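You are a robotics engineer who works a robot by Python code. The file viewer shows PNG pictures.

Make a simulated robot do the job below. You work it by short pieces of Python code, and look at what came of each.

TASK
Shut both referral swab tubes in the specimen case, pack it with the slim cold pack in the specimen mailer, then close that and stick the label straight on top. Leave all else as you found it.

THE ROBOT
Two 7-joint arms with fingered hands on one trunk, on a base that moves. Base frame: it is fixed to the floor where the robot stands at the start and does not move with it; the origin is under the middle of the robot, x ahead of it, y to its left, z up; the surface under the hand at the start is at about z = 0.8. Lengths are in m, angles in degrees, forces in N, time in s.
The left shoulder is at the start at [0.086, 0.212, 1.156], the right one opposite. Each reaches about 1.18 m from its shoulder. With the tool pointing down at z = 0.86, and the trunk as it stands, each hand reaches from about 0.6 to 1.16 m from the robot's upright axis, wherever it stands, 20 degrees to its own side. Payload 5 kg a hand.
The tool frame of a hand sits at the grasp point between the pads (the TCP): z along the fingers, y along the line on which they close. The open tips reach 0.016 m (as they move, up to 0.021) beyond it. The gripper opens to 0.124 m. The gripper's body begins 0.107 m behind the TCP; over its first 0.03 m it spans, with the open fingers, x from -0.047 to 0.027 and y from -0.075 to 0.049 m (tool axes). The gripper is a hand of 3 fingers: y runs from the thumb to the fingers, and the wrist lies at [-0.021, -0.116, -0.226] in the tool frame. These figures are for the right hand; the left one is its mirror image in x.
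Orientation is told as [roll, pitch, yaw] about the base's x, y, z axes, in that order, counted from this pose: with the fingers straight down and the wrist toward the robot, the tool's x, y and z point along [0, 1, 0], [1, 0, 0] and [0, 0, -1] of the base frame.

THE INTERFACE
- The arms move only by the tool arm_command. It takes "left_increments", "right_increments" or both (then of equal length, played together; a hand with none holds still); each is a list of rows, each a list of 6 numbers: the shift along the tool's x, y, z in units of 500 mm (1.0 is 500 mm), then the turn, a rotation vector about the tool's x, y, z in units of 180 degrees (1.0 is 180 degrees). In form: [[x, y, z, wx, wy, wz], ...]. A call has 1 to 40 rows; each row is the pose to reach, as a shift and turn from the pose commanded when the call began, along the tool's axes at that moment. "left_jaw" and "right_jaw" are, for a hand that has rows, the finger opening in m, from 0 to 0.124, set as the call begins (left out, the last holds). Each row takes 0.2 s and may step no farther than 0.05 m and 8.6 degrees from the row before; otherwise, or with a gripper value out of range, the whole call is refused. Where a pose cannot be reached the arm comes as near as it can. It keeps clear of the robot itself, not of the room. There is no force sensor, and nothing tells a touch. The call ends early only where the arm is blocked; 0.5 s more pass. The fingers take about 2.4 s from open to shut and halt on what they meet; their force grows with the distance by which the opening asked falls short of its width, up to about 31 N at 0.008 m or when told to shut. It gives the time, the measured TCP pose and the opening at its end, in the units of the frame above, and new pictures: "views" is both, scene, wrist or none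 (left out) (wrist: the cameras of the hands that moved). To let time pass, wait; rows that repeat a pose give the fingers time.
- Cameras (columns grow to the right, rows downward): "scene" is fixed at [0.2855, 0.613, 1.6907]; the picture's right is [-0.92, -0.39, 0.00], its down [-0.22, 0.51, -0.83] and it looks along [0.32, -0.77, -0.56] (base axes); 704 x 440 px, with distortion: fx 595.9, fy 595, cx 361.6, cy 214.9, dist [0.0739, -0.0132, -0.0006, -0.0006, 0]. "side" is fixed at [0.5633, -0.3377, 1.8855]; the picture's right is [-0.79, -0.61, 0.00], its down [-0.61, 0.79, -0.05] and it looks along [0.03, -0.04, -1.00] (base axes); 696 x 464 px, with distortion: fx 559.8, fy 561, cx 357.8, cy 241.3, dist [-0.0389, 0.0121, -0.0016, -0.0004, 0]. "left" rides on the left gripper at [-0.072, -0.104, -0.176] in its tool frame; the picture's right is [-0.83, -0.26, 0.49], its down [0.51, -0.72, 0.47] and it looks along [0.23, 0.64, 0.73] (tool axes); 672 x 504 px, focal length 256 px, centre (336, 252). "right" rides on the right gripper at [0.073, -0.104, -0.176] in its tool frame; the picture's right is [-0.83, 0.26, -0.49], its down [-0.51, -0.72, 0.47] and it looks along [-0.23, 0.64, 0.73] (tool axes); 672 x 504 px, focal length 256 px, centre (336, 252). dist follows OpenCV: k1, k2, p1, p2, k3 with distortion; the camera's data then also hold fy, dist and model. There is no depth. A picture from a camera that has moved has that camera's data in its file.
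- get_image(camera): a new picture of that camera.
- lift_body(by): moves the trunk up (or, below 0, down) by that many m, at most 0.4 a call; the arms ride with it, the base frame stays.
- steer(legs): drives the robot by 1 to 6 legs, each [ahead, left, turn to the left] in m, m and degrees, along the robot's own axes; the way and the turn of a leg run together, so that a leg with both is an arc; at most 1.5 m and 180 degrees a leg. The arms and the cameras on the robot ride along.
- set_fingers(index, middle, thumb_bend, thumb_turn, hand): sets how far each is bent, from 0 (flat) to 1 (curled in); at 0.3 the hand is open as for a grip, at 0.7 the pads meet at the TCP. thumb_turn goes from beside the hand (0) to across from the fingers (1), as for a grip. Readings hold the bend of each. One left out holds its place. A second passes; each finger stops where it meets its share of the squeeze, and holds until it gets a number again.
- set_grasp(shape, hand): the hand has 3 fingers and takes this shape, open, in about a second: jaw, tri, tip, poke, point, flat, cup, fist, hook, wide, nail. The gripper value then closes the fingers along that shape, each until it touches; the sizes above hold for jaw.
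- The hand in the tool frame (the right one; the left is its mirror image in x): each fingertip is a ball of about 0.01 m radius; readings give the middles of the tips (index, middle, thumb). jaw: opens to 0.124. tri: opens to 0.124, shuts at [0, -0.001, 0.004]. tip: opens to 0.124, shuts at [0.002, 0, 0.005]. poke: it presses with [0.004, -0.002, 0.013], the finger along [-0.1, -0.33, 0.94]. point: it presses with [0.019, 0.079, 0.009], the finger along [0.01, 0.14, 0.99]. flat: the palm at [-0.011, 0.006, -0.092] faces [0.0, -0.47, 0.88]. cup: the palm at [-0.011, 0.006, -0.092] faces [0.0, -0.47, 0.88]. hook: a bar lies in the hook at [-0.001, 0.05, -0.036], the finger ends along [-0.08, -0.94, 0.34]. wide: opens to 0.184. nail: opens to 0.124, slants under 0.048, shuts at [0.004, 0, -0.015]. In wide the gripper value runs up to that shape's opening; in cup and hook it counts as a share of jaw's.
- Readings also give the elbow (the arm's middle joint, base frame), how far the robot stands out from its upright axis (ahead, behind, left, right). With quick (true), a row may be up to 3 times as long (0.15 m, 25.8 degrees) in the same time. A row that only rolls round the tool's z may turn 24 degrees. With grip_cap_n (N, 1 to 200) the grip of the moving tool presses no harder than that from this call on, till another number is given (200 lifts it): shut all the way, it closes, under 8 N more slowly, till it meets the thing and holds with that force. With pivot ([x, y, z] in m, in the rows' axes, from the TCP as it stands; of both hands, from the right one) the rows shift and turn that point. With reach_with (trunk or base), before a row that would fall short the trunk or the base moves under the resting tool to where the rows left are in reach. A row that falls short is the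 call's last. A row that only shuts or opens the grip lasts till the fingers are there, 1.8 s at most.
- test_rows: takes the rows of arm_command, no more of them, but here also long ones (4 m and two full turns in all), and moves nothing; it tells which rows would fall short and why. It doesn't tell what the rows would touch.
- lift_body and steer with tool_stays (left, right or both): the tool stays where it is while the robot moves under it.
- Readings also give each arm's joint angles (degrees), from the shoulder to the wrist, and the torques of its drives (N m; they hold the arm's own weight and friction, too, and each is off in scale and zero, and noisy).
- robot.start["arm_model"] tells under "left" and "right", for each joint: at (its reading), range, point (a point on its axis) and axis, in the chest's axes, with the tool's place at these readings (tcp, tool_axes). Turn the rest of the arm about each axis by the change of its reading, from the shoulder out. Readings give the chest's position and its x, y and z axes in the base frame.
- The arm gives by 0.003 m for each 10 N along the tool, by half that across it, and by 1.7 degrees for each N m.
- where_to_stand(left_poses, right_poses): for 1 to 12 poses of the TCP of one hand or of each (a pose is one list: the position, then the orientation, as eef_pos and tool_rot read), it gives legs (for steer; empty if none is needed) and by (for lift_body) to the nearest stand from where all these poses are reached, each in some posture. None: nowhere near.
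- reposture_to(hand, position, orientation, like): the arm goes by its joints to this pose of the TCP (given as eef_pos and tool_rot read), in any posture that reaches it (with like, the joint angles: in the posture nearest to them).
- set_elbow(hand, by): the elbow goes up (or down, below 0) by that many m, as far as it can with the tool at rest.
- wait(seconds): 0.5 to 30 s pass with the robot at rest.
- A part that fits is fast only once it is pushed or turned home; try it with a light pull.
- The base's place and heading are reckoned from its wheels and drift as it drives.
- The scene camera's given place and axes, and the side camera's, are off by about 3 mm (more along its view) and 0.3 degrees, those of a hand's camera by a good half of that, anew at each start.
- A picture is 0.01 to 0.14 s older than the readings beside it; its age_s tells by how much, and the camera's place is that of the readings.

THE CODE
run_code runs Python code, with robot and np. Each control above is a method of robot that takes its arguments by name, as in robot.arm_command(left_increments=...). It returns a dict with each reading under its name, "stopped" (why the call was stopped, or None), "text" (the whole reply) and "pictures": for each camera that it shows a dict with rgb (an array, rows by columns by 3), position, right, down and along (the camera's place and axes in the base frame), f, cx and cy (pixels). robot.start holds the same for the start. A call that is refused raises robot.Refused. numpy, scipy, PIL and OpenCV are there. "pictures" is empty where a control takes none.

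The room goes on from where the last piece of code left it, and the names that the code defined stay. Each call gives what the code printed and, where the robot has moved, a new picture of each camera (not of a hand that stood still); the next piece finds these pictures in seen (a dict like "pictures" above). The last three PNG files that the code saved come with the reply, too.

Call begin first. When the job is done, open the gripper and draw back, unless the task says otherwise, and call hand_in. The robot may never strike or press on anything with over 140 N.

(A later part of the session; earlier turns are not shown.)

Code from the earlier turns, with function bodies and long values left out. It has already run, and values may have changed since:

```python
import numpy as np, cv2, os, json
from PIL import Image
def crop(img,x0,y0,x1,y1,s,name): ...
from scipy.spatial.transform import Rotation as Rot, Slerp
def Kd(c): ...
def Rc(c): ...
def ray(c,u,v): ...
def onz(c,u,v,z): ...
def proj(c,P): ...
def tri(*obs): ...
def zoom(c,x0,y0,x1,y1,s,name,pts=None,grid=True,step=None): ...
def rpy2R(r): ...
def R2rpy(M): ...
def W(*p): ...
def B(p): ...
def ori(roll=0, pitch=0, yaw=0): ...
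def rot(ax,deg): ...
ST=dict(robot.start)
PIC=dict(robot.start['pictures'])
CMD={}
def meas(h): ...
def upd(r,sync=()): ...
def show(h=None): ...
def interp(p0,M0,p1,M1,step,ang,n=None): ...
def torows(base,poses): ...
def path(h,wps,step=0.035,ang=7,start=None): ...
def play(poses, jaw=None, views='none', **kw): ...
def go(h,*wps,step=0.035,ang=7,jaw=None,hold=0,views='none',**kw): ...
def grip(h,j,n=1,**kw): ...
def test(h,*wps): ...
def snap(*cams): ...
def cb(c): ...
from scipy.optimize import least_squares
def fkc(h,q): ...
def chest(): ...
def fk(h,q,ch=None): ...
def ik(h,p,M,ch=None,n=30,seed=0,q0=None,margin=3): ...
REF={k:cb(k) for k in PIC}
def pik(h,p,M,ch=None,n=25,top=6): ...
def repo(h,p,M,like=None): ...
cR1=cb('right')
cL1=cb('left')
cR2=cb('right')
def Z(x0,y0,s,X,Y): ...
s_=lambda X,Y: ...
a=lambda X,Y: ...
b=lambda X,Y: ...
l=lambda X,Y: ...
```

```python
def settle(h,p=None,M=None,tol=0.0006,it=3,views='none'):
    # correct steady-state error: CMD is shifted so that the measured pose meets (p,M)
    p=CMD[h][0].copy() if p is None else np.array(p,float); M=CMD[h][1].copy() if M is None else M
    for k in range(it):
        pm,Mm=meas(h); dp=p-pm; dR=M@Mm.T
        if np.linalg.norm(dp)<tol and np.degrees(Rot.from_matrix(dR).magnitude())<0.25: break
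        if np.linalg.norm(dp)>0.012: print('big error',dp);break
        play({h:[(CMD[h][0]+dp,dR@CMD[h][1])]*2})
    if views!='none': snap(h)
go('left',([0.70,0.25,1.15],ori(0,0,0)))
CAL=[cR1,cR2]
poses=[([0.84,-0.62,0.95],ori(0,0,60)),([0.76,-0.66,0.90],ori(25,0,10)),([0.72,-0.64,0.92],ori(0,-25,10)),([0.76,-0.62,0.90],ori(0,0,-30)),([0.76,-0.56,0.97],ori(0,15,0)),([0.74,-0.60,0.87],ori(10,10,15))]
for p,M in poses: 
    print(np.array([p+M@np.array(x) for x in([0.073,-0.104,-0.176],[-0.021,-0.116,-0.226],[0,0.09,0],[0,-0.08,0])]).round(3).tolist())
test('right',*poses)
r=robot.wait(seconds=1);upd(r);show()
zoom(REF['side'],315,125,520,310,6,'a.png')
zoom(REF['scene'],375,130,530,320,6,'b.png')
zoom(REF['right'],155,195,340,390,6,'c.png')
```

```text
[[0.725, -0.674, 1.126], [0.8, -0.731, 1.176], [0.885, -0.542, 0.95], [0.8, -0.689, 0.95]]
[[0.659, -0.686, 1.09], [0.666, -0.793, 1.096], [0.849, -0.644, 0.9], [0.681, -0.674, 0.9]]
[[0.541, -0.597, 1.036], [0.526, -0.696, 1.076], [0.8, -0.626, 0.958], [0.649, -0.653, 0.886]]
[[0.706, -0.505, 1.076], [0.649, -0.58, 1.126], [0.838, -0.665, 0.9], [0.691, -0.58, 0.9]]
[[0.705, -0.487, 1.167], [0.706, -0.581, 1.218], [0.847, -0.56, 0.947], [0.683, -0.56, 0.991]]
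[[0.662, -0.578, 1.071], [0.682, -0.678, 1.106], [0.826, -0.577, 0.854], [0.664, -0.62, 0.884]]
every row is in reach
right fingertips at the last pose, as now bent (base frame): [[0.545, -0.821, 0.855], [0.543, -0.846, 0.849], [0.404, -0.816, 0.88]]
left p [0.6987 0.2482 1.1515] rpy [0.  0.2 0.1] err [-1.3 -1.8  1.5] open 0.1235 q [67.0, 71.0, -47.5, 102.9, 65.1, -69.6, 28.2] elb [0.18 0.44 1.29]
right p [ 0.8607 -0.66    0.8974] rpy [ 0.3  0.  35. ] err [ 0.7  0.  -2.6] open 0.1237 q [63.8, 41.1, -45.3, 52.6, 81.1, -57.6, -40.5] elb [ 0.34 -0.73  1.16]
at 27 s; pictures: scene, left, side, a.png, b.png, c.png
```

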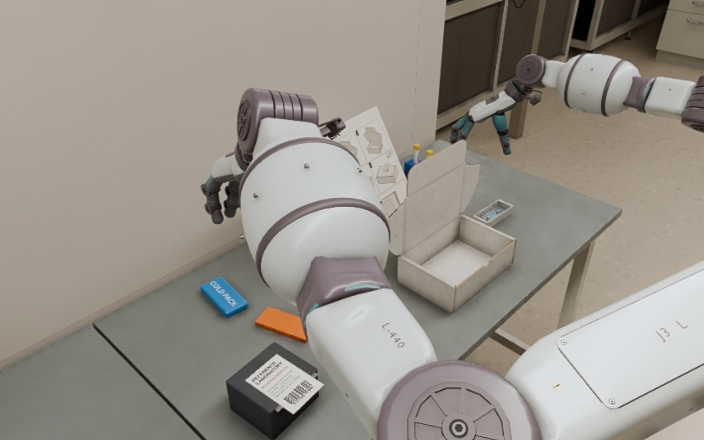

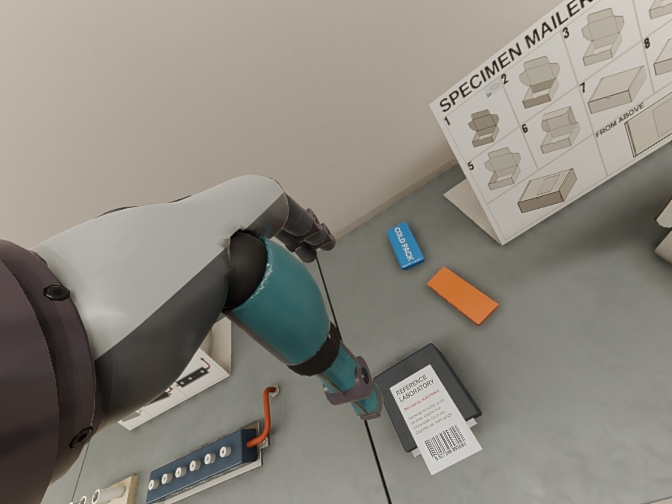

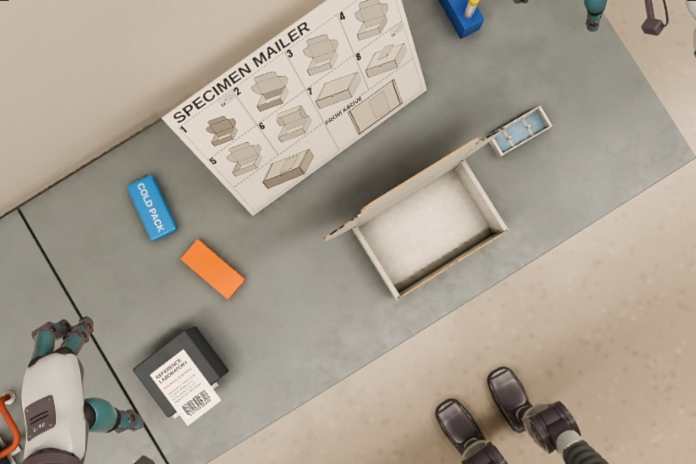

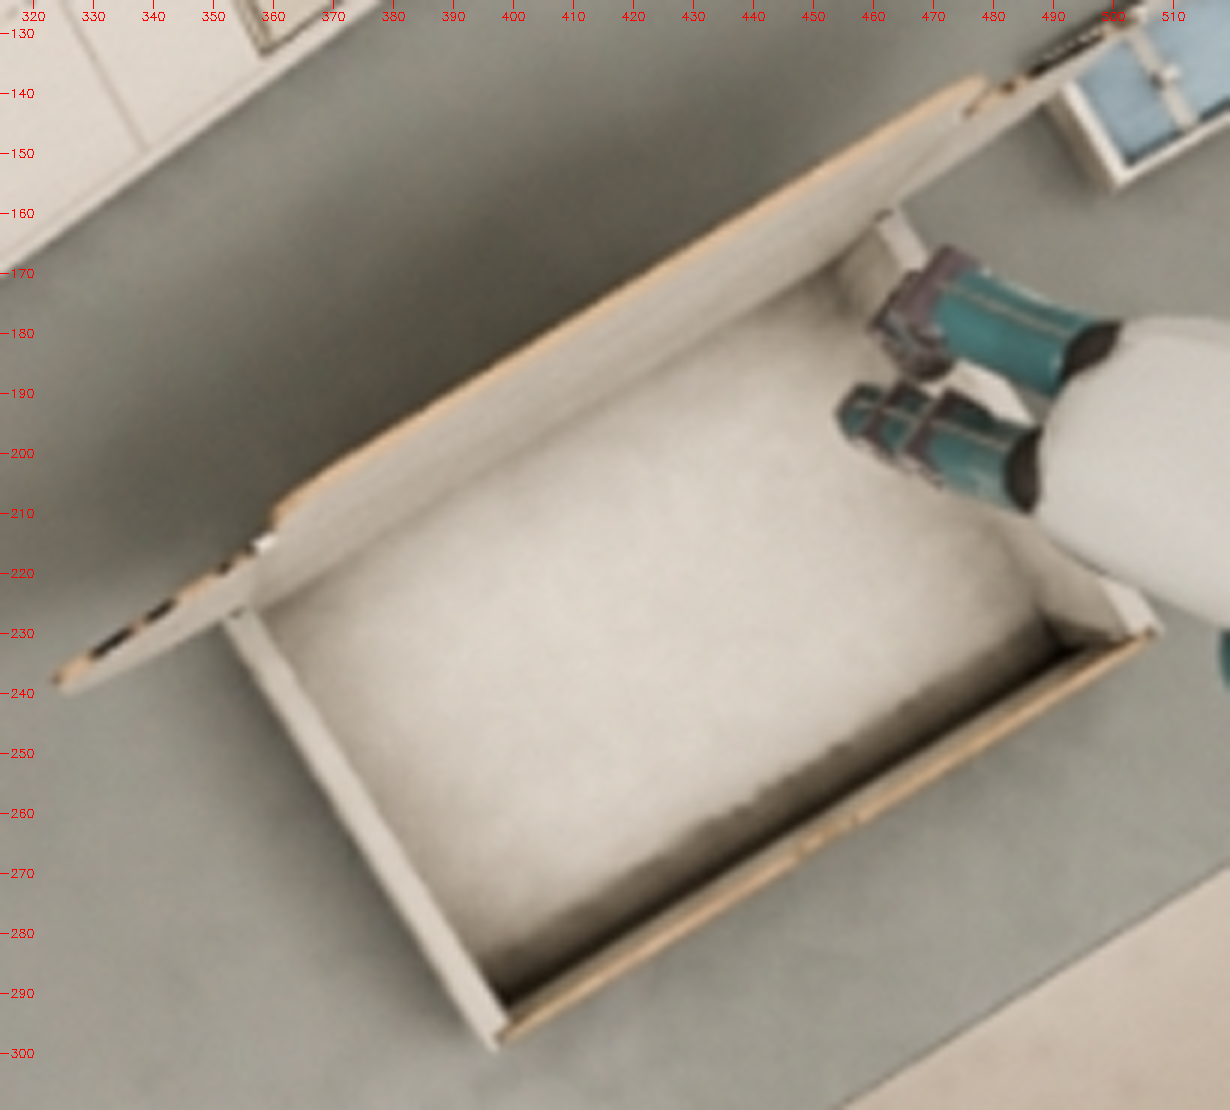

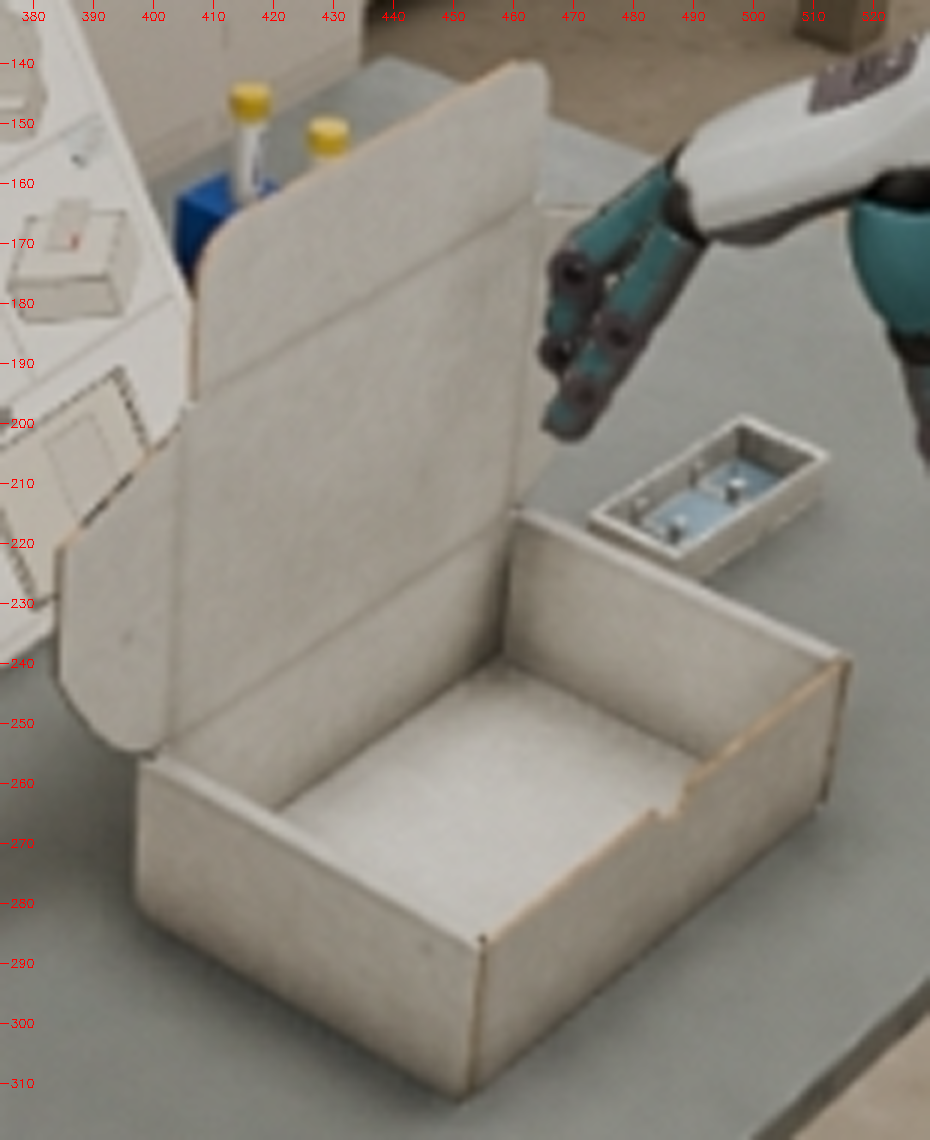

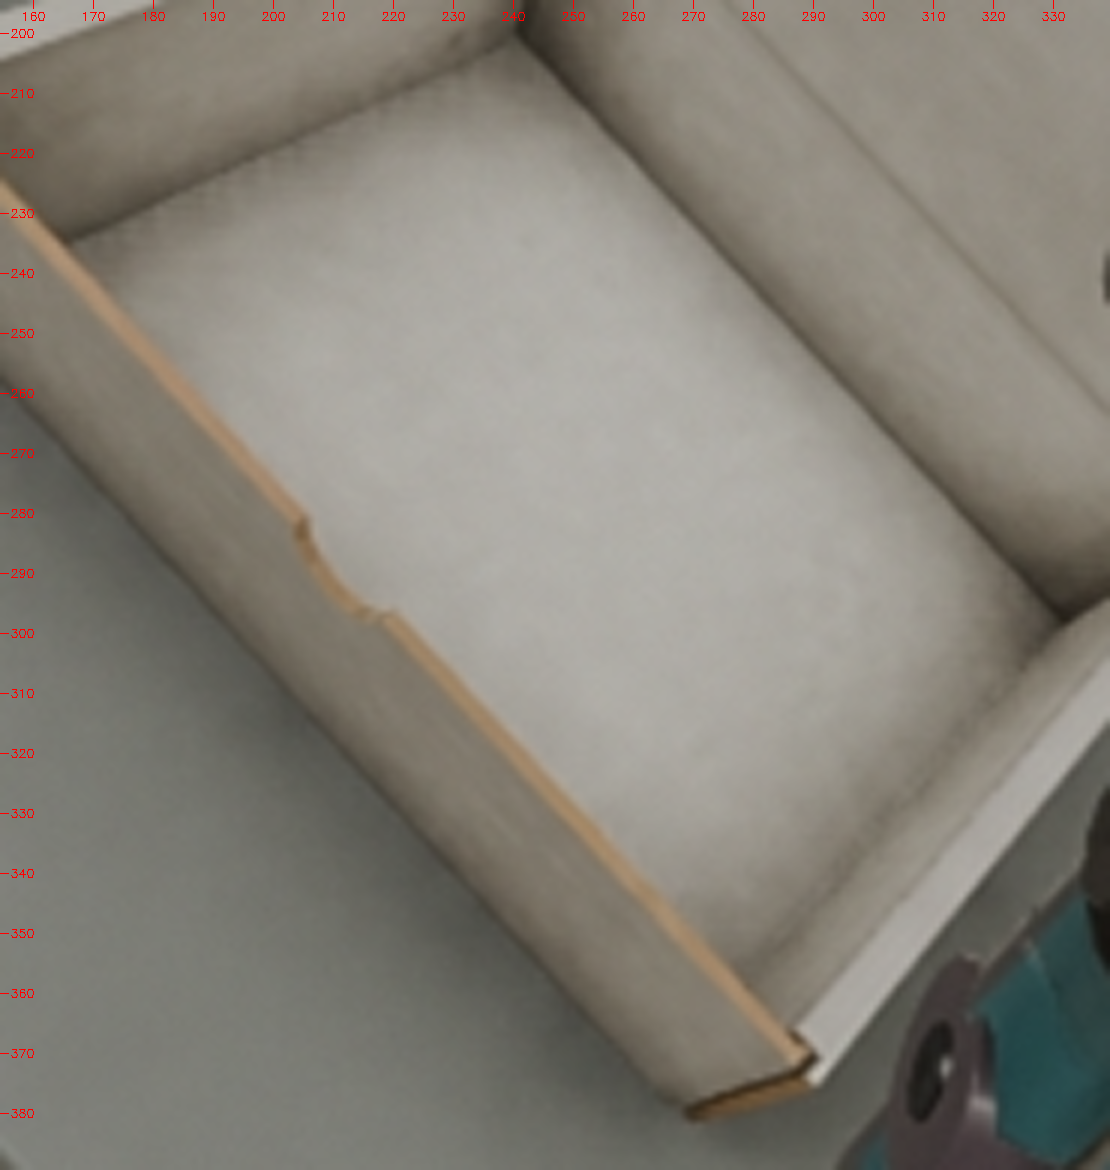

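```python
PIC.update(seen)
s_=lambda X,Y:(REF['side'],)+Z(315,125,6,X,Y)
c_=lambda X,Y:(REF['scene'],)+Z(375,130,6,X,Y)
print('Lflap tip top',*tri(s_(55,683),c_(60,550)))
print('lid top L',*tri(s_(265,542),c_(188,405)))
print('Rflap tip',*tri(s_(1140,8),(cb('scene'),480,165)))
print('front flap top L',*tri(s_(305,487),c_(245,208)))
print('front flap top R',*tri(s_(965,80),c_(520,62)))
print('rear R top',*tri(s_(885,212),c_(518,512)),'rear L',*tri(s_(235,612),c_(155,755)))
print('front R top',*tri(s_(1150,633),c_(843,662)),'front L',*tri(s_(503,1037),c_(483,940)))
for p,M in poses:
    go('right',(p,M),hold=3); upd(robot.wait(seconds=0.7)); snap('right'); CAL.append(cb('right'))
show('right')
Image.fromarray(np.vstack([np.hstack([c['rgb'] for c in CAL[2:5]]),np.hstack([c['rgb'] for c in CAL[5:8]])])).save('a.png')
```

```text
Lflap tip top [ 0.7143 -0.0909  0.996 ] [0.0001 0.0001]
lid top L [ 0.7146 -0.1567  1.025 ] [0.0002 0.0002]
Rflap tip [ 0.7166 -0.4369  0.9882] [0.0008 0.0008]
front flap top L [ 0.7111 -0.1705  1.0998] [0.0049 0.0049]
front flap top R [ 0.719  -0.3542  1.0851] [0.0027 0.0027]
rear R top [ 0.7145 -0.3771  0.8733] [0.0008 0.0008] rear L [ 0.713  -0.1454  0.8774] [0.0002 0.0002]
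front R top [ 0.5635 -0.3782  0.873 ] [0.0004 0.0004] front L [ 0.5632 -0.1468  0.8757] [0.0008 0.0008]
right p [ 0.7414 -0.5985  0.8686] rpy [10.2 10.2 14.8] err [ 1.4  1.5 -1.4] open 0.1237 q [43.3, 42.1, -26.6, 79.1, 58.8, -70.0, -0.1] elb [ 0.25 -0.74  1.08]
at 43 s; pictures: scene, right, side
```

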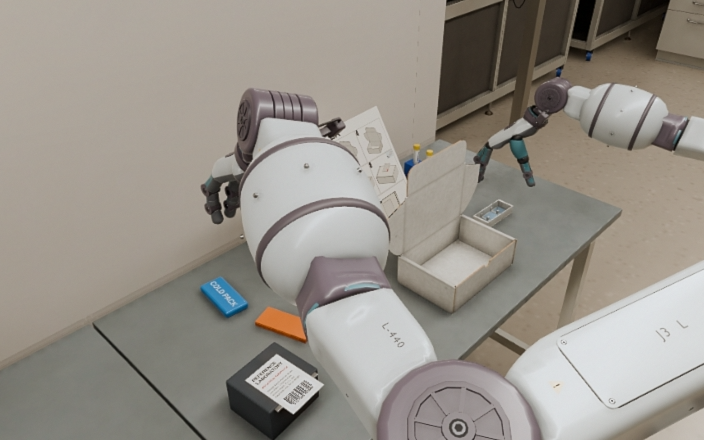

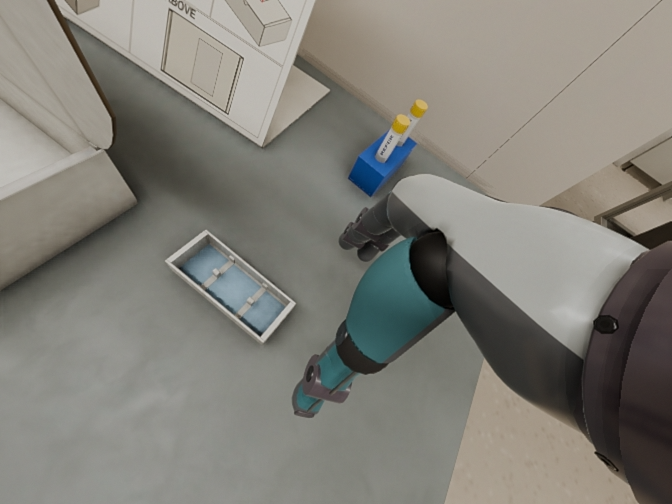

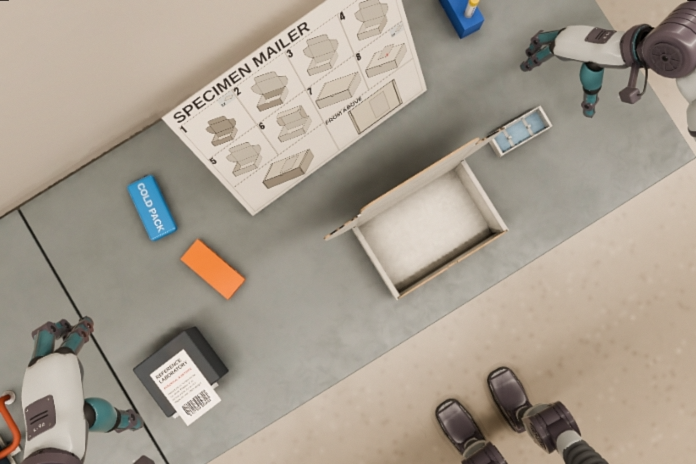

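```python
from scipy.ndimage import map_coordinates, gaussian_filter
CORR={'right':np.zeros(6),'left':np.zeros(6)}
def adj(c,x):
    c=dict(c);Rm=Rc(c);c['position']=c['position']+Rm.T@(np.array(x[:3])*1e-3)
    Rn=(Rm.T@Rot.from_rotvec(np.radians(x[3:6])).as_matrix()).T
    c['right'],c['down'],c['along']=Rn;return c
def gray(c,w=(1/3,1/3,1/3)): return gaussian_filter(c['rgb'].astype(float)@np.array(w),0.5)
_m=np.zeros((504,672),np.uint8)
cv2.fillPoly(_m,[np.array([(332,245),(345,220),(390,180),(415,168),(560,200),(672,235),(672,504),(590,470),(480,385),(450,325),(385,375),(355,385),(350,408),(312,424),(286,410),(300,355),(330,330),(352,270)])],1)
HMASK={'right':_m>0,'left':_m[:,::-1]>0}
def edges(c,segs,srch=3,w=(1/3,1/3,1/3),mask=None,thr=4,n=14,trim=.1):
    g=gray(c,w);out=[]
    for i,(A,Bp,C) in enumerate(segs):   # C: a point on the bright side
        ts=np.linspace(trim,1-trim,n);Ps=A+(Bp-A)*ts[:,None]
        if ((Ps-c['position'])@c['along']).min()<0.02: continue
        uv=proj(c,Ps);d=uv[-1]-uv[0];d/=np.linalg.norm(d);nn=np.array([-d[1],d[0]])
        if (proj(c,C)[0]-uv[n//2])@nn<0: nn=-nn
        for t,p in zip(ts,uv):
            if not(4<p[0]<g.shape[1]-5 and 4<p[1]<g.shape[0]-5):continue
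            if mask is not None and mask[int(p[1]),int(p[0])]:continue
            s=np.arange(-srch-.5,srch+.51,.25)
            pr=np.mean([map_coordinates(g,[p[1]+nn[1]*s+d[1]*k,p[0]+nn[0]*s+d[0]*k],order=3,prefilter=False,mode='nearest') for k in(-1,0,1)],0)
            gr=(pr[2:]-pr[:-2])/.5;k=np.argmax(gr)
            if k==0 or k==len(gr)-1 or gr[k]<thr:continue
            o=.5*(gr[k-1]-gr[k+1])/(gr[k-1]-2*gr[k]+gr[k+1]-1e-9)
            out.append((i,t,p+nn*(s[k+1]+o*.25),nn))
    return out
def eres(c,segs,E):
    if not E:return np.zeros(0)
    Ps=np.array([segs[i][0]+(segs[i][1]-segs[i][0])*t for i,t,_,_ in E])
    return ((proj(c,Ps)-np.array([e[2] for e in E]))*np.array([e[3] for e in E])).sum(1)
def rect(cen,M,Lu,Lv,inside=True):
    cs=[cen+M@np.array([a*Lu/2,b*Lv/2,0]) for a,b in[(1,1),(1,-1),(-1,-1),(-1,1)]]
    return [(cs[i],cs[(i+1)%4],cen if inside else (cs[i]+cs[(i+1)%4])-cen) for i in range(4)]
def casem(x): 
    cen=np.array(x[:3]);M=rot('z',x[3]);return rect(cen,M,x[4],x[5])+rect(cen,M,x[6],x[7],False)
def draw(c,segs,name,s=5,pad=15,E=None):
    uv=proj(c,[q for sg in segs for q in sg[:2]]);x0,y0=np.maximum(uv.min(0)-pad,0).astype(int);x1,y1=(uv.max(0)+pad).astype(int)
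    o=zoom(c,x0,y0,x1,y1,s,None)
    for sg in segs:
        p=proj(c,sg[0]+(sg[1]-sg[0])*np.linspace(0,1,8)[:,None]);cv2.polylines(o,[((p-[x0,y0]+.5)*s).astype(np.int32)],False,(0,255,0),1)
    for e in E or []: cv2.circle(o,tuple(((e[2]-[x0,y0]+.5)*s).astype(int)),2,(255,0,0),-1)
    if name:Image.fromarray(o).save(name)
    return o
def capc(c,p,r=12):
    u,v=proj(c,p)[0];im=c['rgb'].astype(float);y,x=np.mgrid[:im.shape[0],:im.shape[1]]
    m=np.clip(((im[...,0]+im[...,1])/2-im[...,2]-30)/30,0,1)*((x-u)**2+(y-v)**2<r*r)
    return np.array([(m*x).sum(),(m*y).sum()])/m.sum()
x=np.r_[0.7122,-0.5105,0.826,-1.2,0.046,0.116,0.042,0.106,np.zeros(6)]
sc_=np.r_[1e-3,1e-3,1e-3,.3,1e-3,1e-3,1e-3,1e-3,1,1,1,.1,.1,.1]
for it,sr in enumerate([4,3,2,1.5,1.5]):
    Es=[edges(adj(c,x[8:]),casem(x),sr,mask=HMASK['right']) for c in CAL]
    f=lambda x:np.r_[np.concatenate([eres(adj(c,x[8:]),casem(x),E) for c,E in zip(CAL,Es)])/1.0,x[8:11]/2,x[11:]/.2]
    s=least_squares(f,x,x_scale=sc_,loss='soft_l1',f_scale=.5);x=s.x
print(x);print([ (len(E),round(np.sqrt(np.mean(eres(adj(c,x[8:]),casem(x),E)**2)),2)) for c,E in zip(CAL,Es) if E])
print(np.sqrt(np.diag(np.linalg.inv(s.jac.T@s.jac))))
for k,nm in((0,'a'),(2,'b'),(6,'c')):draw(adj(CAL[k],x[8:]),casem(x),nm+'.png',E=Es[k])
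```

```text
[ 0.7089 -0.5094  0.8248 -1.2535  0.0465  0.1168  0.0421  0.1065  2.2429 -1.8578 -2.2399 -0.7851 -0.6422 -0.1807]
[(112, np.float64(0.59)), (96, np.float64(0.38)), (112, np.float64(0.4)), (111, np.float64(0.95)), (112, np.float64(0.73)), (112, np.float64(0.25)), (112, np.float64(0.34)), (112, np.float64(0.62))]
[0.0002 0.0002 0.0003 0.1302 0.0001 0.0003 0.0002 0.0003 0.5301 0.5885 0.4661 0.0866 0.1129 0.1025]
at 43 s; pictures: a.png, b.png, c.png
```

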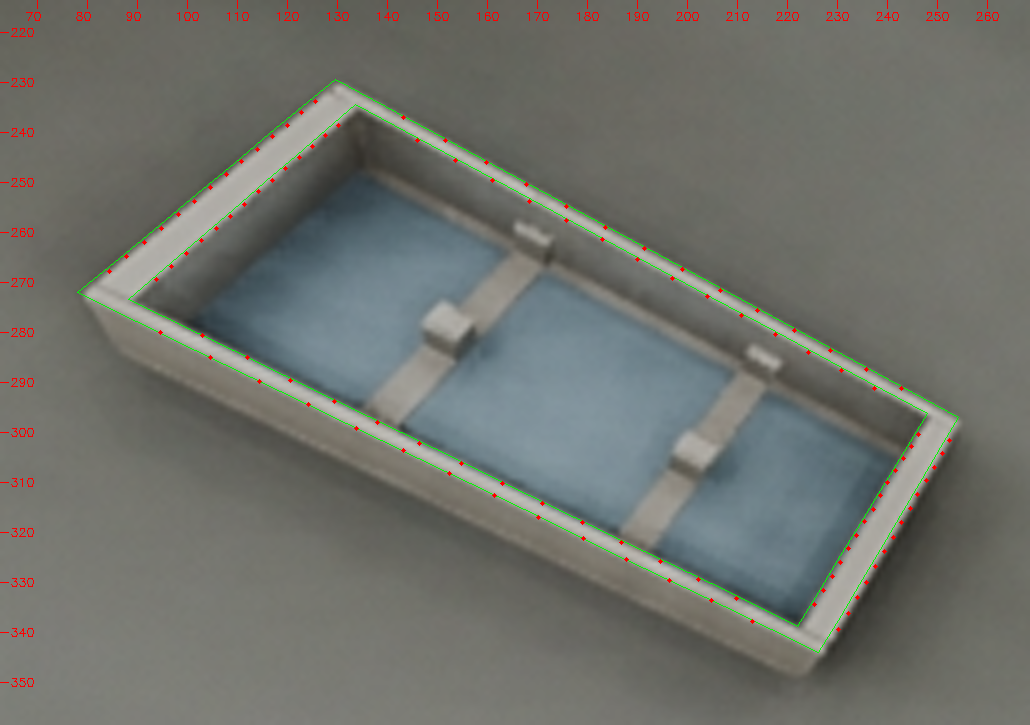

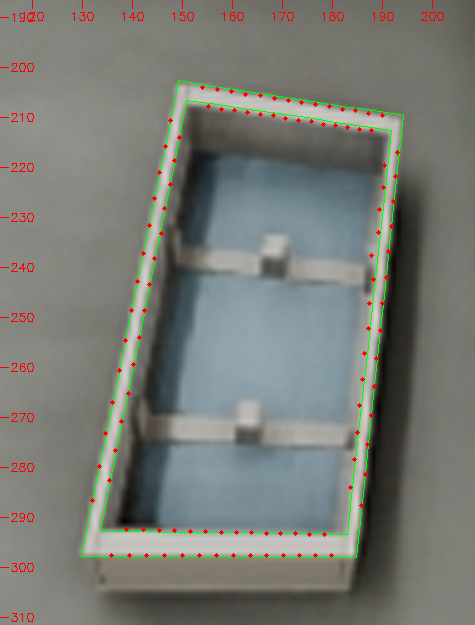

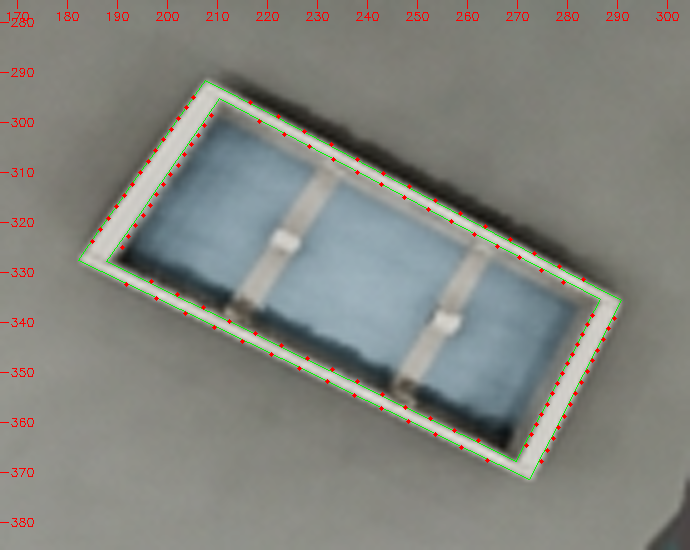

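```python
pc,_=tri((cR1,181.5,137),(cR2,208,152),(CAL[7],263,146.5));print(pc,_)
pl=onz(REF['side'],252,215,pc[2])+[0.004,0.006,0]
pt,_=tri((cL1,499,103),(cb(seen['scene']) if 'scene' in seen else REF['scene'],376.5,106));print(pt,_,pl)
def postm(y):
    c=np.array(y[:3]);M=Rot.from_euler('ZYX',[y[3],y[4],y[5]],degrees=True).as_matrix()
    a=c+M@[0,.30,0];b=c+M@[0,0,.2];m=c+M@[0,.1,.1]
    return [(c,a,m),(c,b,m)]
d=pl-pc;e=pt-pc
y0=np.r_[pc,-np.degrees(np.arctan2(d[0],d[1])),np.degrees(np.arctan2(np.hypot(e[0],e[1]),e[2])),0];print(y0)
N=len(CAL)
X=np.r_[x[:8],y0,np.zeros(6),np.zeros(6*N)]
scl=np.r_[sc_[:8],1e-3,1e-3,1e-3,.3,.3,.3,np.tile([1,1,1,.1,.1,.1],N+1)]
cam=lambda X,k:adj(adj(CAL[k],X[14:20]),X[20+6*k:26+6*k])
mod=lambda X:casem(X[:8])+postm(X[8:14])
for sr in [5,3,2,1.5]:
    Es=[edges(cam(X,k),mod(X),sr,mask=HMASK['right'],thr=8) for k in range(N)]
    f=lambda X:np.r_[np.concatenate([eres(cam(X,k),mod(X),Es[k]) for k in range(N)])/.7,X[14:17]/1.7,X[17:20]/.2,X[20:]/np.tile([.5,.5,.5,.08,.08,.08],N)]
    s=least_squares(f,X,x_scale=scl,loss='soft_l1',f_scale=2,max_nfev=15);X=s.x
print(X[:14],X[14:20]);print(X[20:].reshape(-1,6).round(2))
print([ (len(Es[k]),float(round(np.sqrt(np.mean(eres(cam(X,k),mod(X),Es[k])**2)),2))) for k in range(N)])
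print(np.sqrt(np.diag(np.linalg.inv(s.jac.T@s.jac)))[:20])
draw(cam(X,3),mod(X),'a.png',s=2,E=Es[3]);
```

```text
[ 0.8766 -0.4034  0.8083] [0.0014 0.0008 0.0006]
[ 0.9872 -0.3617  1.0851] [0.0013 0.0013] [0.8433 0.0145 0.8083]
[ 0.8766 -0.4034  0.8083  4.5622 23.1145  0.    ]
[ 0.7096 -0.5093  0.8248 -1.2739  0.0463  0.1162  0.0419  0.1058  0.8746 -0.4002  0.8063  5.2064 29.8766  0.3031] [-1.1558  0.6424 -2.7747 -0.1974  0.0089 -0.1234]
[[-0.06 -0.81  0.19  0.06  0.01  0.02]
 [-0.18 -0.07  0.02 -0.    0.01  0.06]
 [ 0.29  0.32 -0.57 -0.02  0.03  0.03]
 [-0.15  0.95 -0.21 -0.08 -0.03 -0.07]
 [-0.04 -0.68 -0.14 -0.   -0.01  0.06]
 [-0.05 -0.   -0.2   0.06 -0.03 -0.06]
 [-0.45  0.22  0.24 -0.08 -0.05  0.04]
 [ 0.59  0.1   0.46  0.03  0.09 -0.11]]
[(130, 0.14), (125, 0.25), (140, 0.16), (140, 0.12), (133, 0.17), (122, 0.22), (140, 0.23), (138, 0.18)]
[0.0006 0.0006 0.001  0.1585 0.0002 0.0005 0.0002 0.0005 0.0009 0.001  0.0013 0.4752 0.383  0.4006 0.797  0.7409 1.264  0.1072 0.1071 0.1263]
at 43 s; pictures: a.png
```

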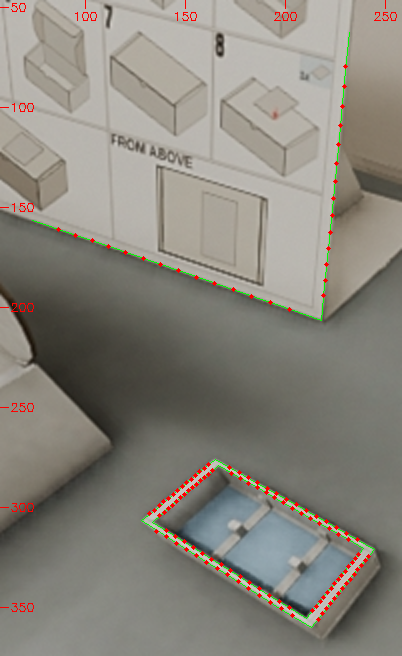

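```python
CORR['right']=X[14:20].copy();CASE=X[:8].copy();POST=X[8:14].copy()
CV=[cam(X,k) for k in range(N)]
def cc(n): 
    c=cb(n); return adj(c,CORR[n]) if n in CORR else c
from scipy.ndimage import label as lab_
obs1=[];obs2=[]
for k,c in enumerate(CV):
    im=c['rgb'].astype(float);m=((im[...,0]+im[...,1])/2-im[...,2])>50
    p1=proj(c,[0.949,-0.536,0.900])[0];p2=proj(c,[0.998,-0.539,0.900])[0]
    l,n=lab_(m)
    try: i1,i2=l[int(p1[1]),int(p1[0])],l[int(p2[1]),int(p2[0])]
    except: continue
    print(k,i1,i2,(l==i1).sum(),(l==i2).sum())
    if i1 and i2 and i1!=i2:
        obs1.append((c,)+tuple(np.argwhere(l==i1).mean(0)[::-1]));obs2.append((c,)+tuple(np.argwhere(l==i2).mean(0)[::-1]))
T1,e=tri(*obs1);print(T1,e);T2,e=tri(*obs2);print(T2,e)
def tubem(T,c,r=0.008,z0=0.85,z1=0.893):
    d=T-c['position'];n=np.cross(d,[0,0,1]);n/=np.linalg.norm(n)
    a=np.r_[T[:2],z0];b=np.r_[T[:2],z1]
    return [(a+n*r,b+n*r,a),(a-n*r,b-n*r,a)]
o=[cv2.resize(draw(CV[k],tubem(T1,CV[k])+tubem(T2,CV[k]),None,s=7,pad=25),(600,600)) for k in(1,2,7)]
Image.fromarray(np.hstack(o)).save('a.png')
def sideR(psi,a):
    e=np.array([np.cos(np.radians(psi)),np.sin(np.radians(psi)),0]);a=np.radians(a)
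    z=e*np.cos(a)-np.array([0,0,np.sin(a)]);x=e*np.sin(a)+np.array([0,0,np.cos(a)]);return np.array([x,np.cross(z,x),z]).T
ch2=(chest()[0]+[0.04,0,-0.1],rot('y',22))
for psi in(45,60):
    print(psi);pik('right',[T2[0],T2[1],0.879],sideR(psi,12),ch2,top=3)
```

```text
0 2 1 214 180
1 2 1 250 204
2 5 0 45 337916
3 2 1 170 145
4 1 1 179 179
5 3 2 359 317
6 4 3 166 166
7 2 1 258 225
[ 0.9518 -0.5354  0.8987] [0.0001 0.0002 0.0001 0.0001 0.0001 0.0001]
[ 1.0016 -0.5382  0.8988] [0.0004 0.0003 0.0002 0.0002 0.0003 0.0001]
45
   [ 57.  31. -29.  66.  26.  -9.  97.] margin 54 elb [ 0.32 -0.67  0.94]
   [ 53.  21. -10.  66.  50. -17.  56.] margin 44 elb [ 0.32 -0.6   0.9 ]
   [ 60.  35. -38.  66.   0.  -8. 131.] margin 41 elb [ 0.33 -0.69  0.96]
60
   [ 61.  29. -23.  55. 108. -23.   9.] margin 52 elb [ 0.35 -0.65  0.95]
   [ 89.  43. -97.  55.  62.  20. 107.] margin 50 elb [ 0.4  -0.73  1.11]
   [ 77.  42. -69.  55.  17.  14. 134.] margin 38 elb [ 0.37 -0.72  1.05]
at 43 s; pictures: a.png
```

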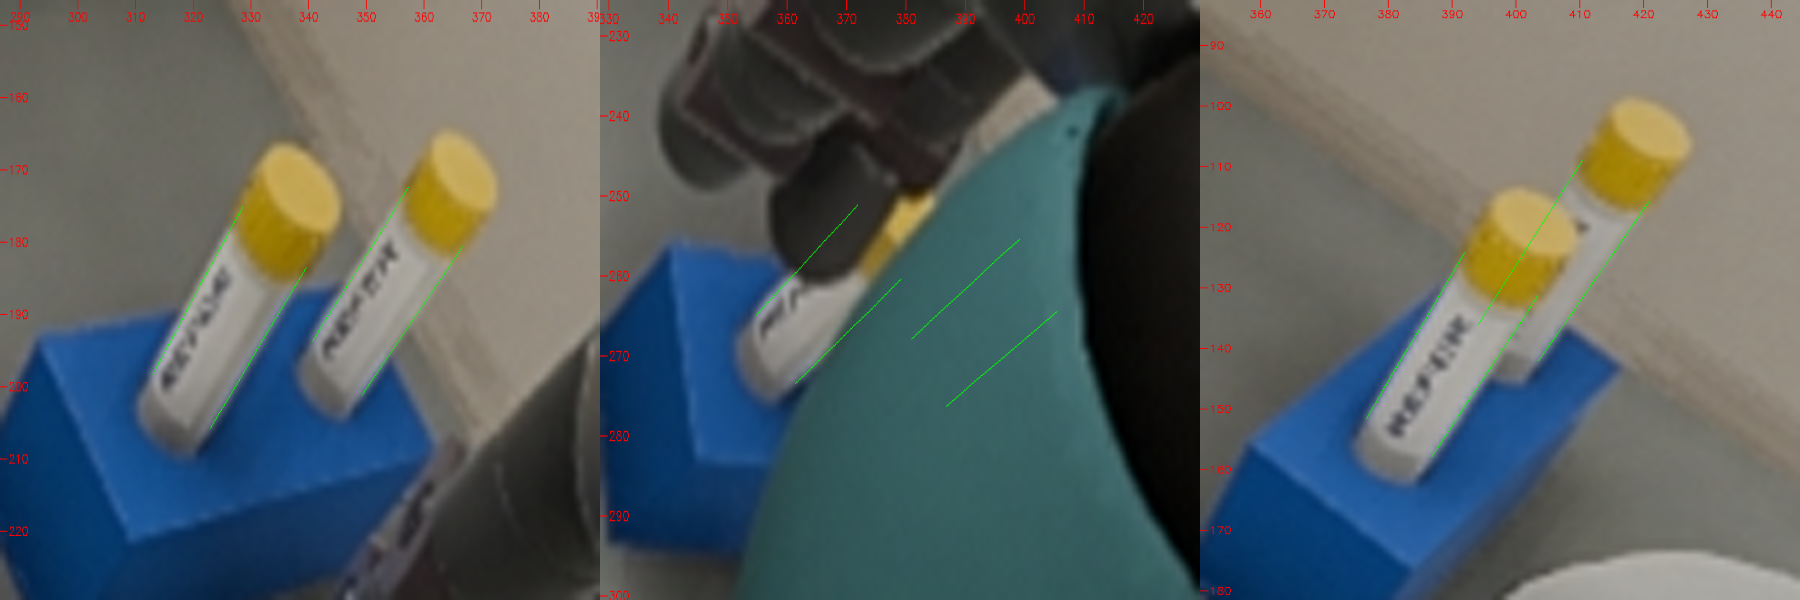

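```python
go('right',([0.80,-0.62,1.08],ori(10,0,15)),jaw=0.04)
go('left',([0.70,0.25,1.2],None))
r=upd(robot.lift_body(by=-0.08),sync=('left','right'));show();print(chest(),ST['right_fingertips'])
MS=sideR(45,10);e45=np.array([1,1,0])/2**.5
G1=np.array([T1[0],T1[1],0.879])-MS[:,2]*0.004
pre=G1-e45*0.06
test('right',(pre+[0,0,0.12],MS),(pre,MS),(G1,MS))
go('right',(pre+[0,0,0.12],MS),hold=2);show('right')
print(fk('right',ST['right_joint angles'])[2])
```

```text
left p [0.6971 0.2505 1.1223] rpy [ 0.  -0.3  0.2] err [0. 0. 0.] open 0.1235 q [66.0, 68.6, -22.3, 109.0, 64.2, -82.2, 25.9] elb [0.21 0.43 1.16]
right p [ 0.7993 -0.619   1.0016] rpy [10.3  0.2 15.1] err [0. 0. 0.] open 0.0392 q [62.8, 45.8, -15.5, 90.3, 62.6, -80.9, 2.5] elb [ 0.31 -0.77  1.04]
(array([ 0.0441, -0.2192,  1.2853]), array([[ 0.9158, -0.0025,  0.4016],
       [ 0.0023,  1.    ,  0.0011],
       [-0.4016,  0.    ,  0.9158]])) [[0.0087, 0.03, 0.0047], [-0.0159, 0.0304, 0.0046], [-0.0005, -0.0309, 0.0048]]
every row is in reach
right fingertips at the last pose, as now bent (base frame): [[0.711, -0.868, 0.884], [0.708, -0.87, 0.861], [0.684, -0.813, 0.876]]
right p [ 0.9054 -0.5818  0.9969] rpy [ 80.   -0.3 -45. ] err [-1.1 -1.1 -2.8] open 0.0392 q [44.8, 14.3, 13.1, 91.6, 43.6, -38.9, 52.6] elb [ 0.26 -0.56  0.86]
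[[ 0.0631 -0.3477  1.2764]
 [ 0.0634 -0.4314  1.2764]
 [ 0.1135 -0.4667  1.1467]
 [ 0.2622 -0.5569  0.8583]
 [ 0.4    -0.5956  0.8866]
 [ 0.664  -0.6589  1.0149]
 [ 0.7179 -0.6517  1.0075]]
at 50 s; pictures: scene, right, left, side
```

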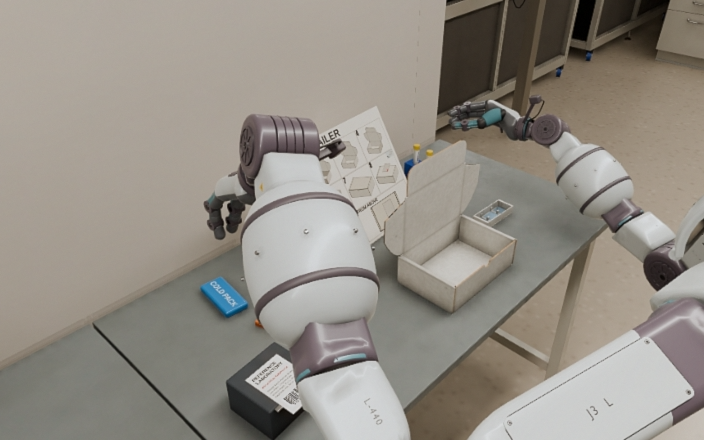

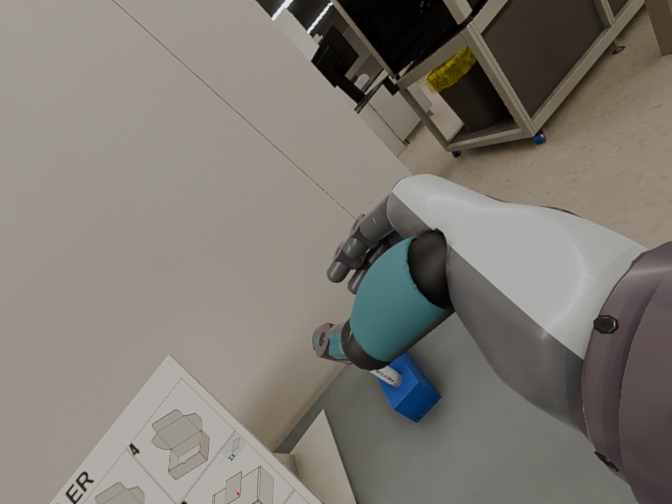

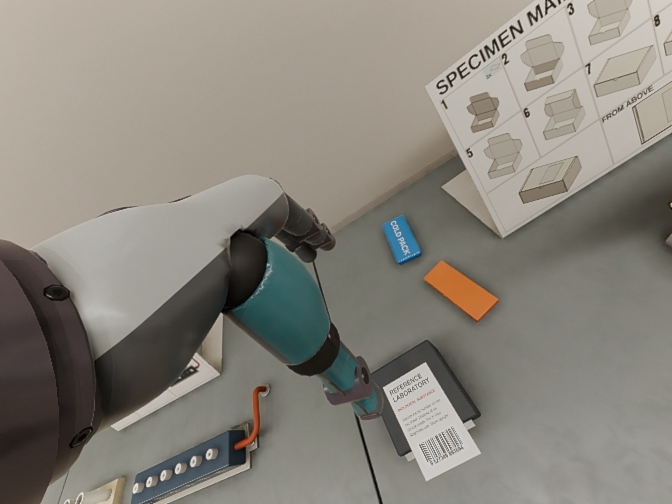

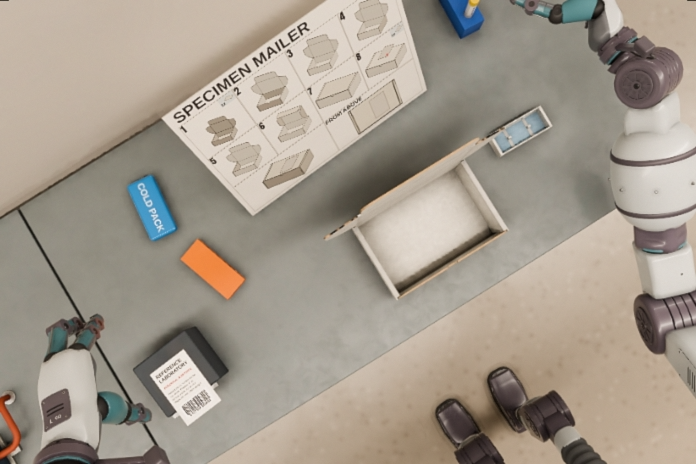

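```python
def elbow(h,by):
    r=upd(robot.set_elbow(hand=h,by=by));show(h);return r
r=elbow('right',0.33);print(r['text'][:200])
go('right',(pre+[0,0,0.06],MS),hold=1);show('right')
print(fk('right',ST['right_joint angles'])[2])
```

```text
right p [ 0.9059 -0.5821  0.9967] rpy [ 80.   -0.3 -45. ] err [-0.7 -1.5 -3. ] open 0.0392 q [62.0, 57.6, -49.9, 91.4, -17.1, -18.3, 167.8] elb [ 0.26 -0.82  1.07]
clock: 53.4
left_eef_pos: [0.7413, -0.0174, 1.1198]
left_tool_rot: [0.0, 0.0, -20.9]
left_opening: 0.1235
left_shape: jaw
left_bend: [0.3, 0.3, 0.3, 0.97]
left_fingertips: [[-0.0088, 0.0709, 0.004], [
right p [ 0.904  -0.5817  0.9379] rpy [ 79.9  -0.4 -44.9] err [-2.6 -1.  -1.8] open 0.0392 q [51.7, 50.4, -37.5, 87.1, -17.0, -13.6, 157.8] elb [ 0.24 -0.79  1.01]
[[ 0.0642 -0.3483  1.2779]
 [ 0.0644 -0.432   1.2779]
 [ 0.1077 -0.5424  1.1971]
 [ 0.2417 -0.7862  1.0071]
 [ 0.3828 -0.7649  0.9771]
 [ 0.6632 -0.6594  0.9561]
 [ 0.7171 -0.6523  0.9485]]
at 55 s; pictures: scene, right, side
```

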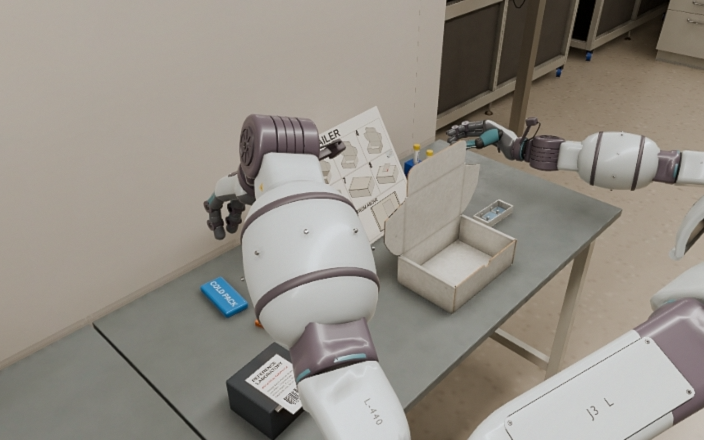

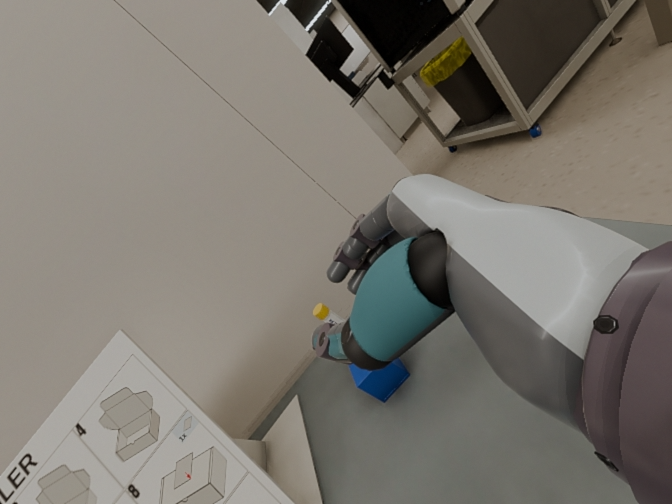

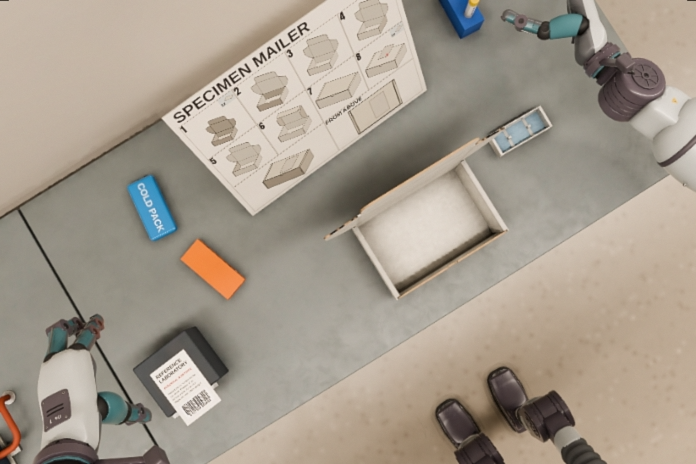

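```python
def sgo(h,p,M=None,**kw):
    # go, let the arm come to rest, then trim
    M=CMD[h][1] if M is None else M
    r=go(h,(p,M),**kw)
    if r.get('stopped'): return r
    upd(robot.wait(seconds=1.0)); settle(h,p,M); 
    pm,Mm=meas(h);print(h,'at',pm,'off',((pm-p)*1000).round(1),'deg',round(np.degrees(Rot.from_matrix(Mm@M.T).magnitude()),2),'elb',B(ST[h+'_elbow']).round(2),'q',ST[h+'_joint angles'])
    return r
MS=sideR(55,13);eS=np.array([np.cos(np.radians(55)),np.sin(np.radians(55)),0])
G1=np.array([T1[0],T1[1],0.879])-MS[:,2]*0.004
pre=G1-eS*0.04
go('right',(pre+[0,0,0.06],MS));show('right')
elbow('right',0.06)
sgo('right',pre,MS,step=0.02)
print(fk('right',ST['right_joint angles'])[2])
snap('right');c=cc('right');draw(c,tubem(T1,c)+tubem(T2,c),'a.png',s=5,pad=50);
```

```text
right p [ 0.9253 -0.57    0.937 ] rpy [ 77.   0. -35.] err [-1.3  1.3 -2.9] open 0.0392 q [64.3, 53.5, -52.6, 79.6, -5.0, -1.9, 151.6] elb [ 0.28 -0.8   1.05]
right p [ 0.9255 -0.5703  0.938 ] rpy [ 76.9   0.1 -35. ] err [-1.1  1.1 -1.9] open 0.0392 q [65.0, 53.7, -53.9, 79.5, -16.0, -2.0, 163.2] elb [ 0.28 -0.8   1.06]
right at [ 0.9267 -0.572   0.8808] off [ 0.1 -0.6  0.9] deg 0.22 elb [ 0.28 -0.77  1.02] q [58.8, 48.1, -46.1, 73.5, -17.9, 2.4, 157.9]
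[[ 0.0634 -0.3469  1.2783]
 [ 0.0636 -0.4306  1.2783]
 [ 0.1191 -0.5372  1.1999]
 [ 0.2799 -0.7688  1.0157]
 [ 0.4183 -0.7636  0.9699]
 [ 0.7031 -0.6878  0.9121]
 [ 0.7546 -0.6717  0.902 ]]
at 61 s; pictures: scene, right, side, a.png
```

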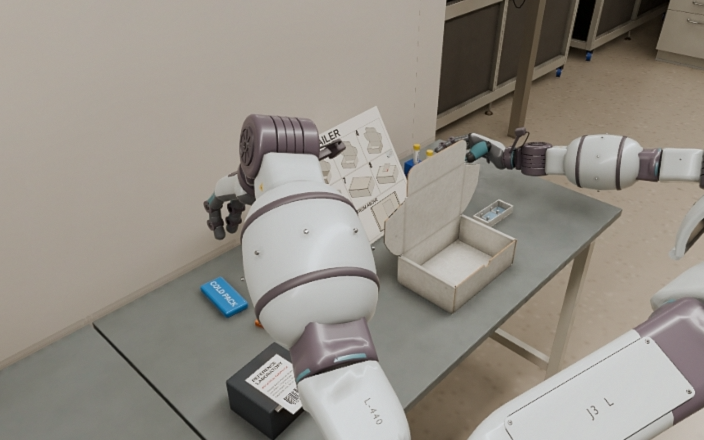

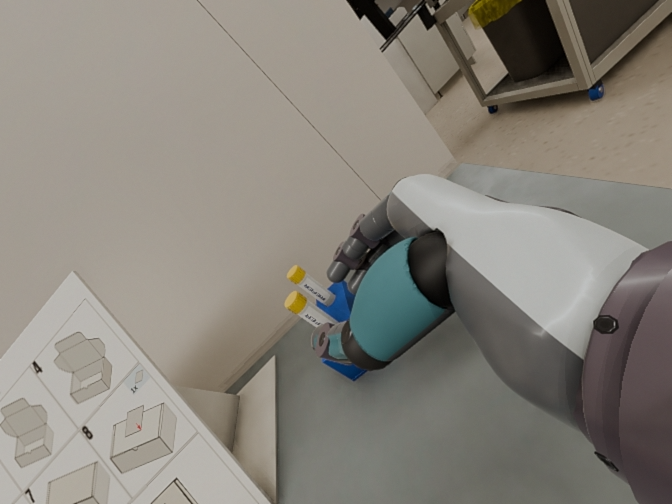

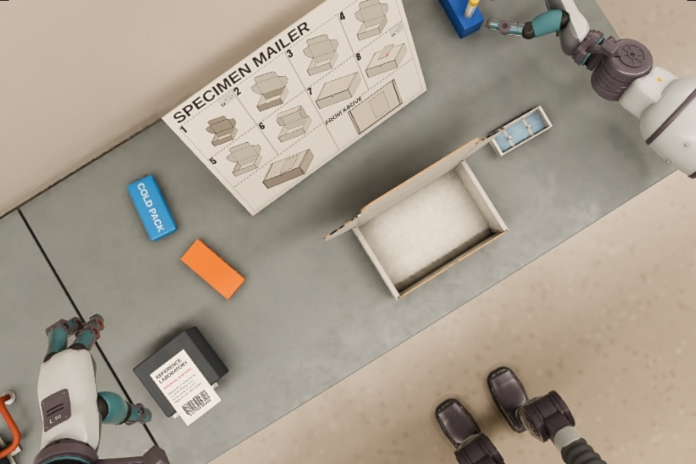

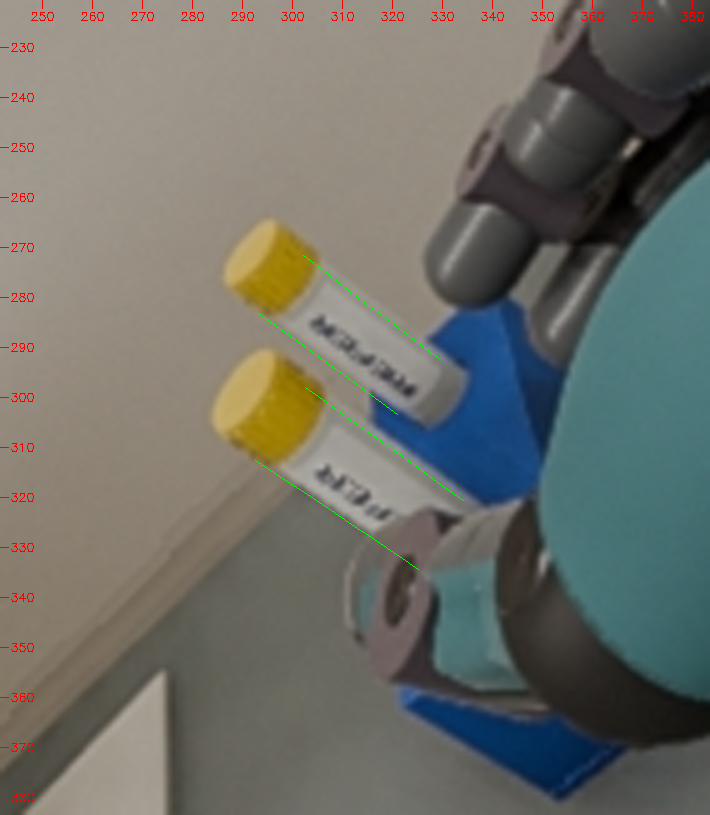

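```python
G1=G1+MS[:,1]*0.0006
sgo('right',G1,MS,step=0.012)
snap('right');c=cc('right');draw(c,tubem(T1,c)+tubem(T2,c),'a.png',s=5,pad=50);
r=grip('right',0.0,n=3,grip_cap_n=10,views='wrist');show('right');print(ST['right_fingertips'],ST['right_bend'])
c=cc('right');draw(c,tubem(T1,c)+tubem(T2,c),'b.png',s=5,pad=50);
```

```text
right at [ 0.9504 -0.5405  0.8804] off [ 0.4 -1.5  0.5] deg 0.22 elb [ 0.3  -0.75  1.01] q [61.9, 44.8, -48.7, 71.0, -17.2, 1.0, 156.8]
right p [ 0.9503 -0.5403  0.8807] rpy [ 76.8  -0.  -34.9] err [ 1.3  0.2 -0.7] open 0.0096 q [62.0, 44.9, -48.7, 71.0, -17.2, 0.9, 156.8] elb [ 0.3  -0.75  1.01]
[[0.0086, 0.0128, 0.005], [-0.0163, 0.0137, 0.0036], [-0.0001, -0.0167, 0.0038]] [0.68, 0.67, 0.66, 1.0]
at 67 s; pictures: scene, right, side, a.png, b.png
```

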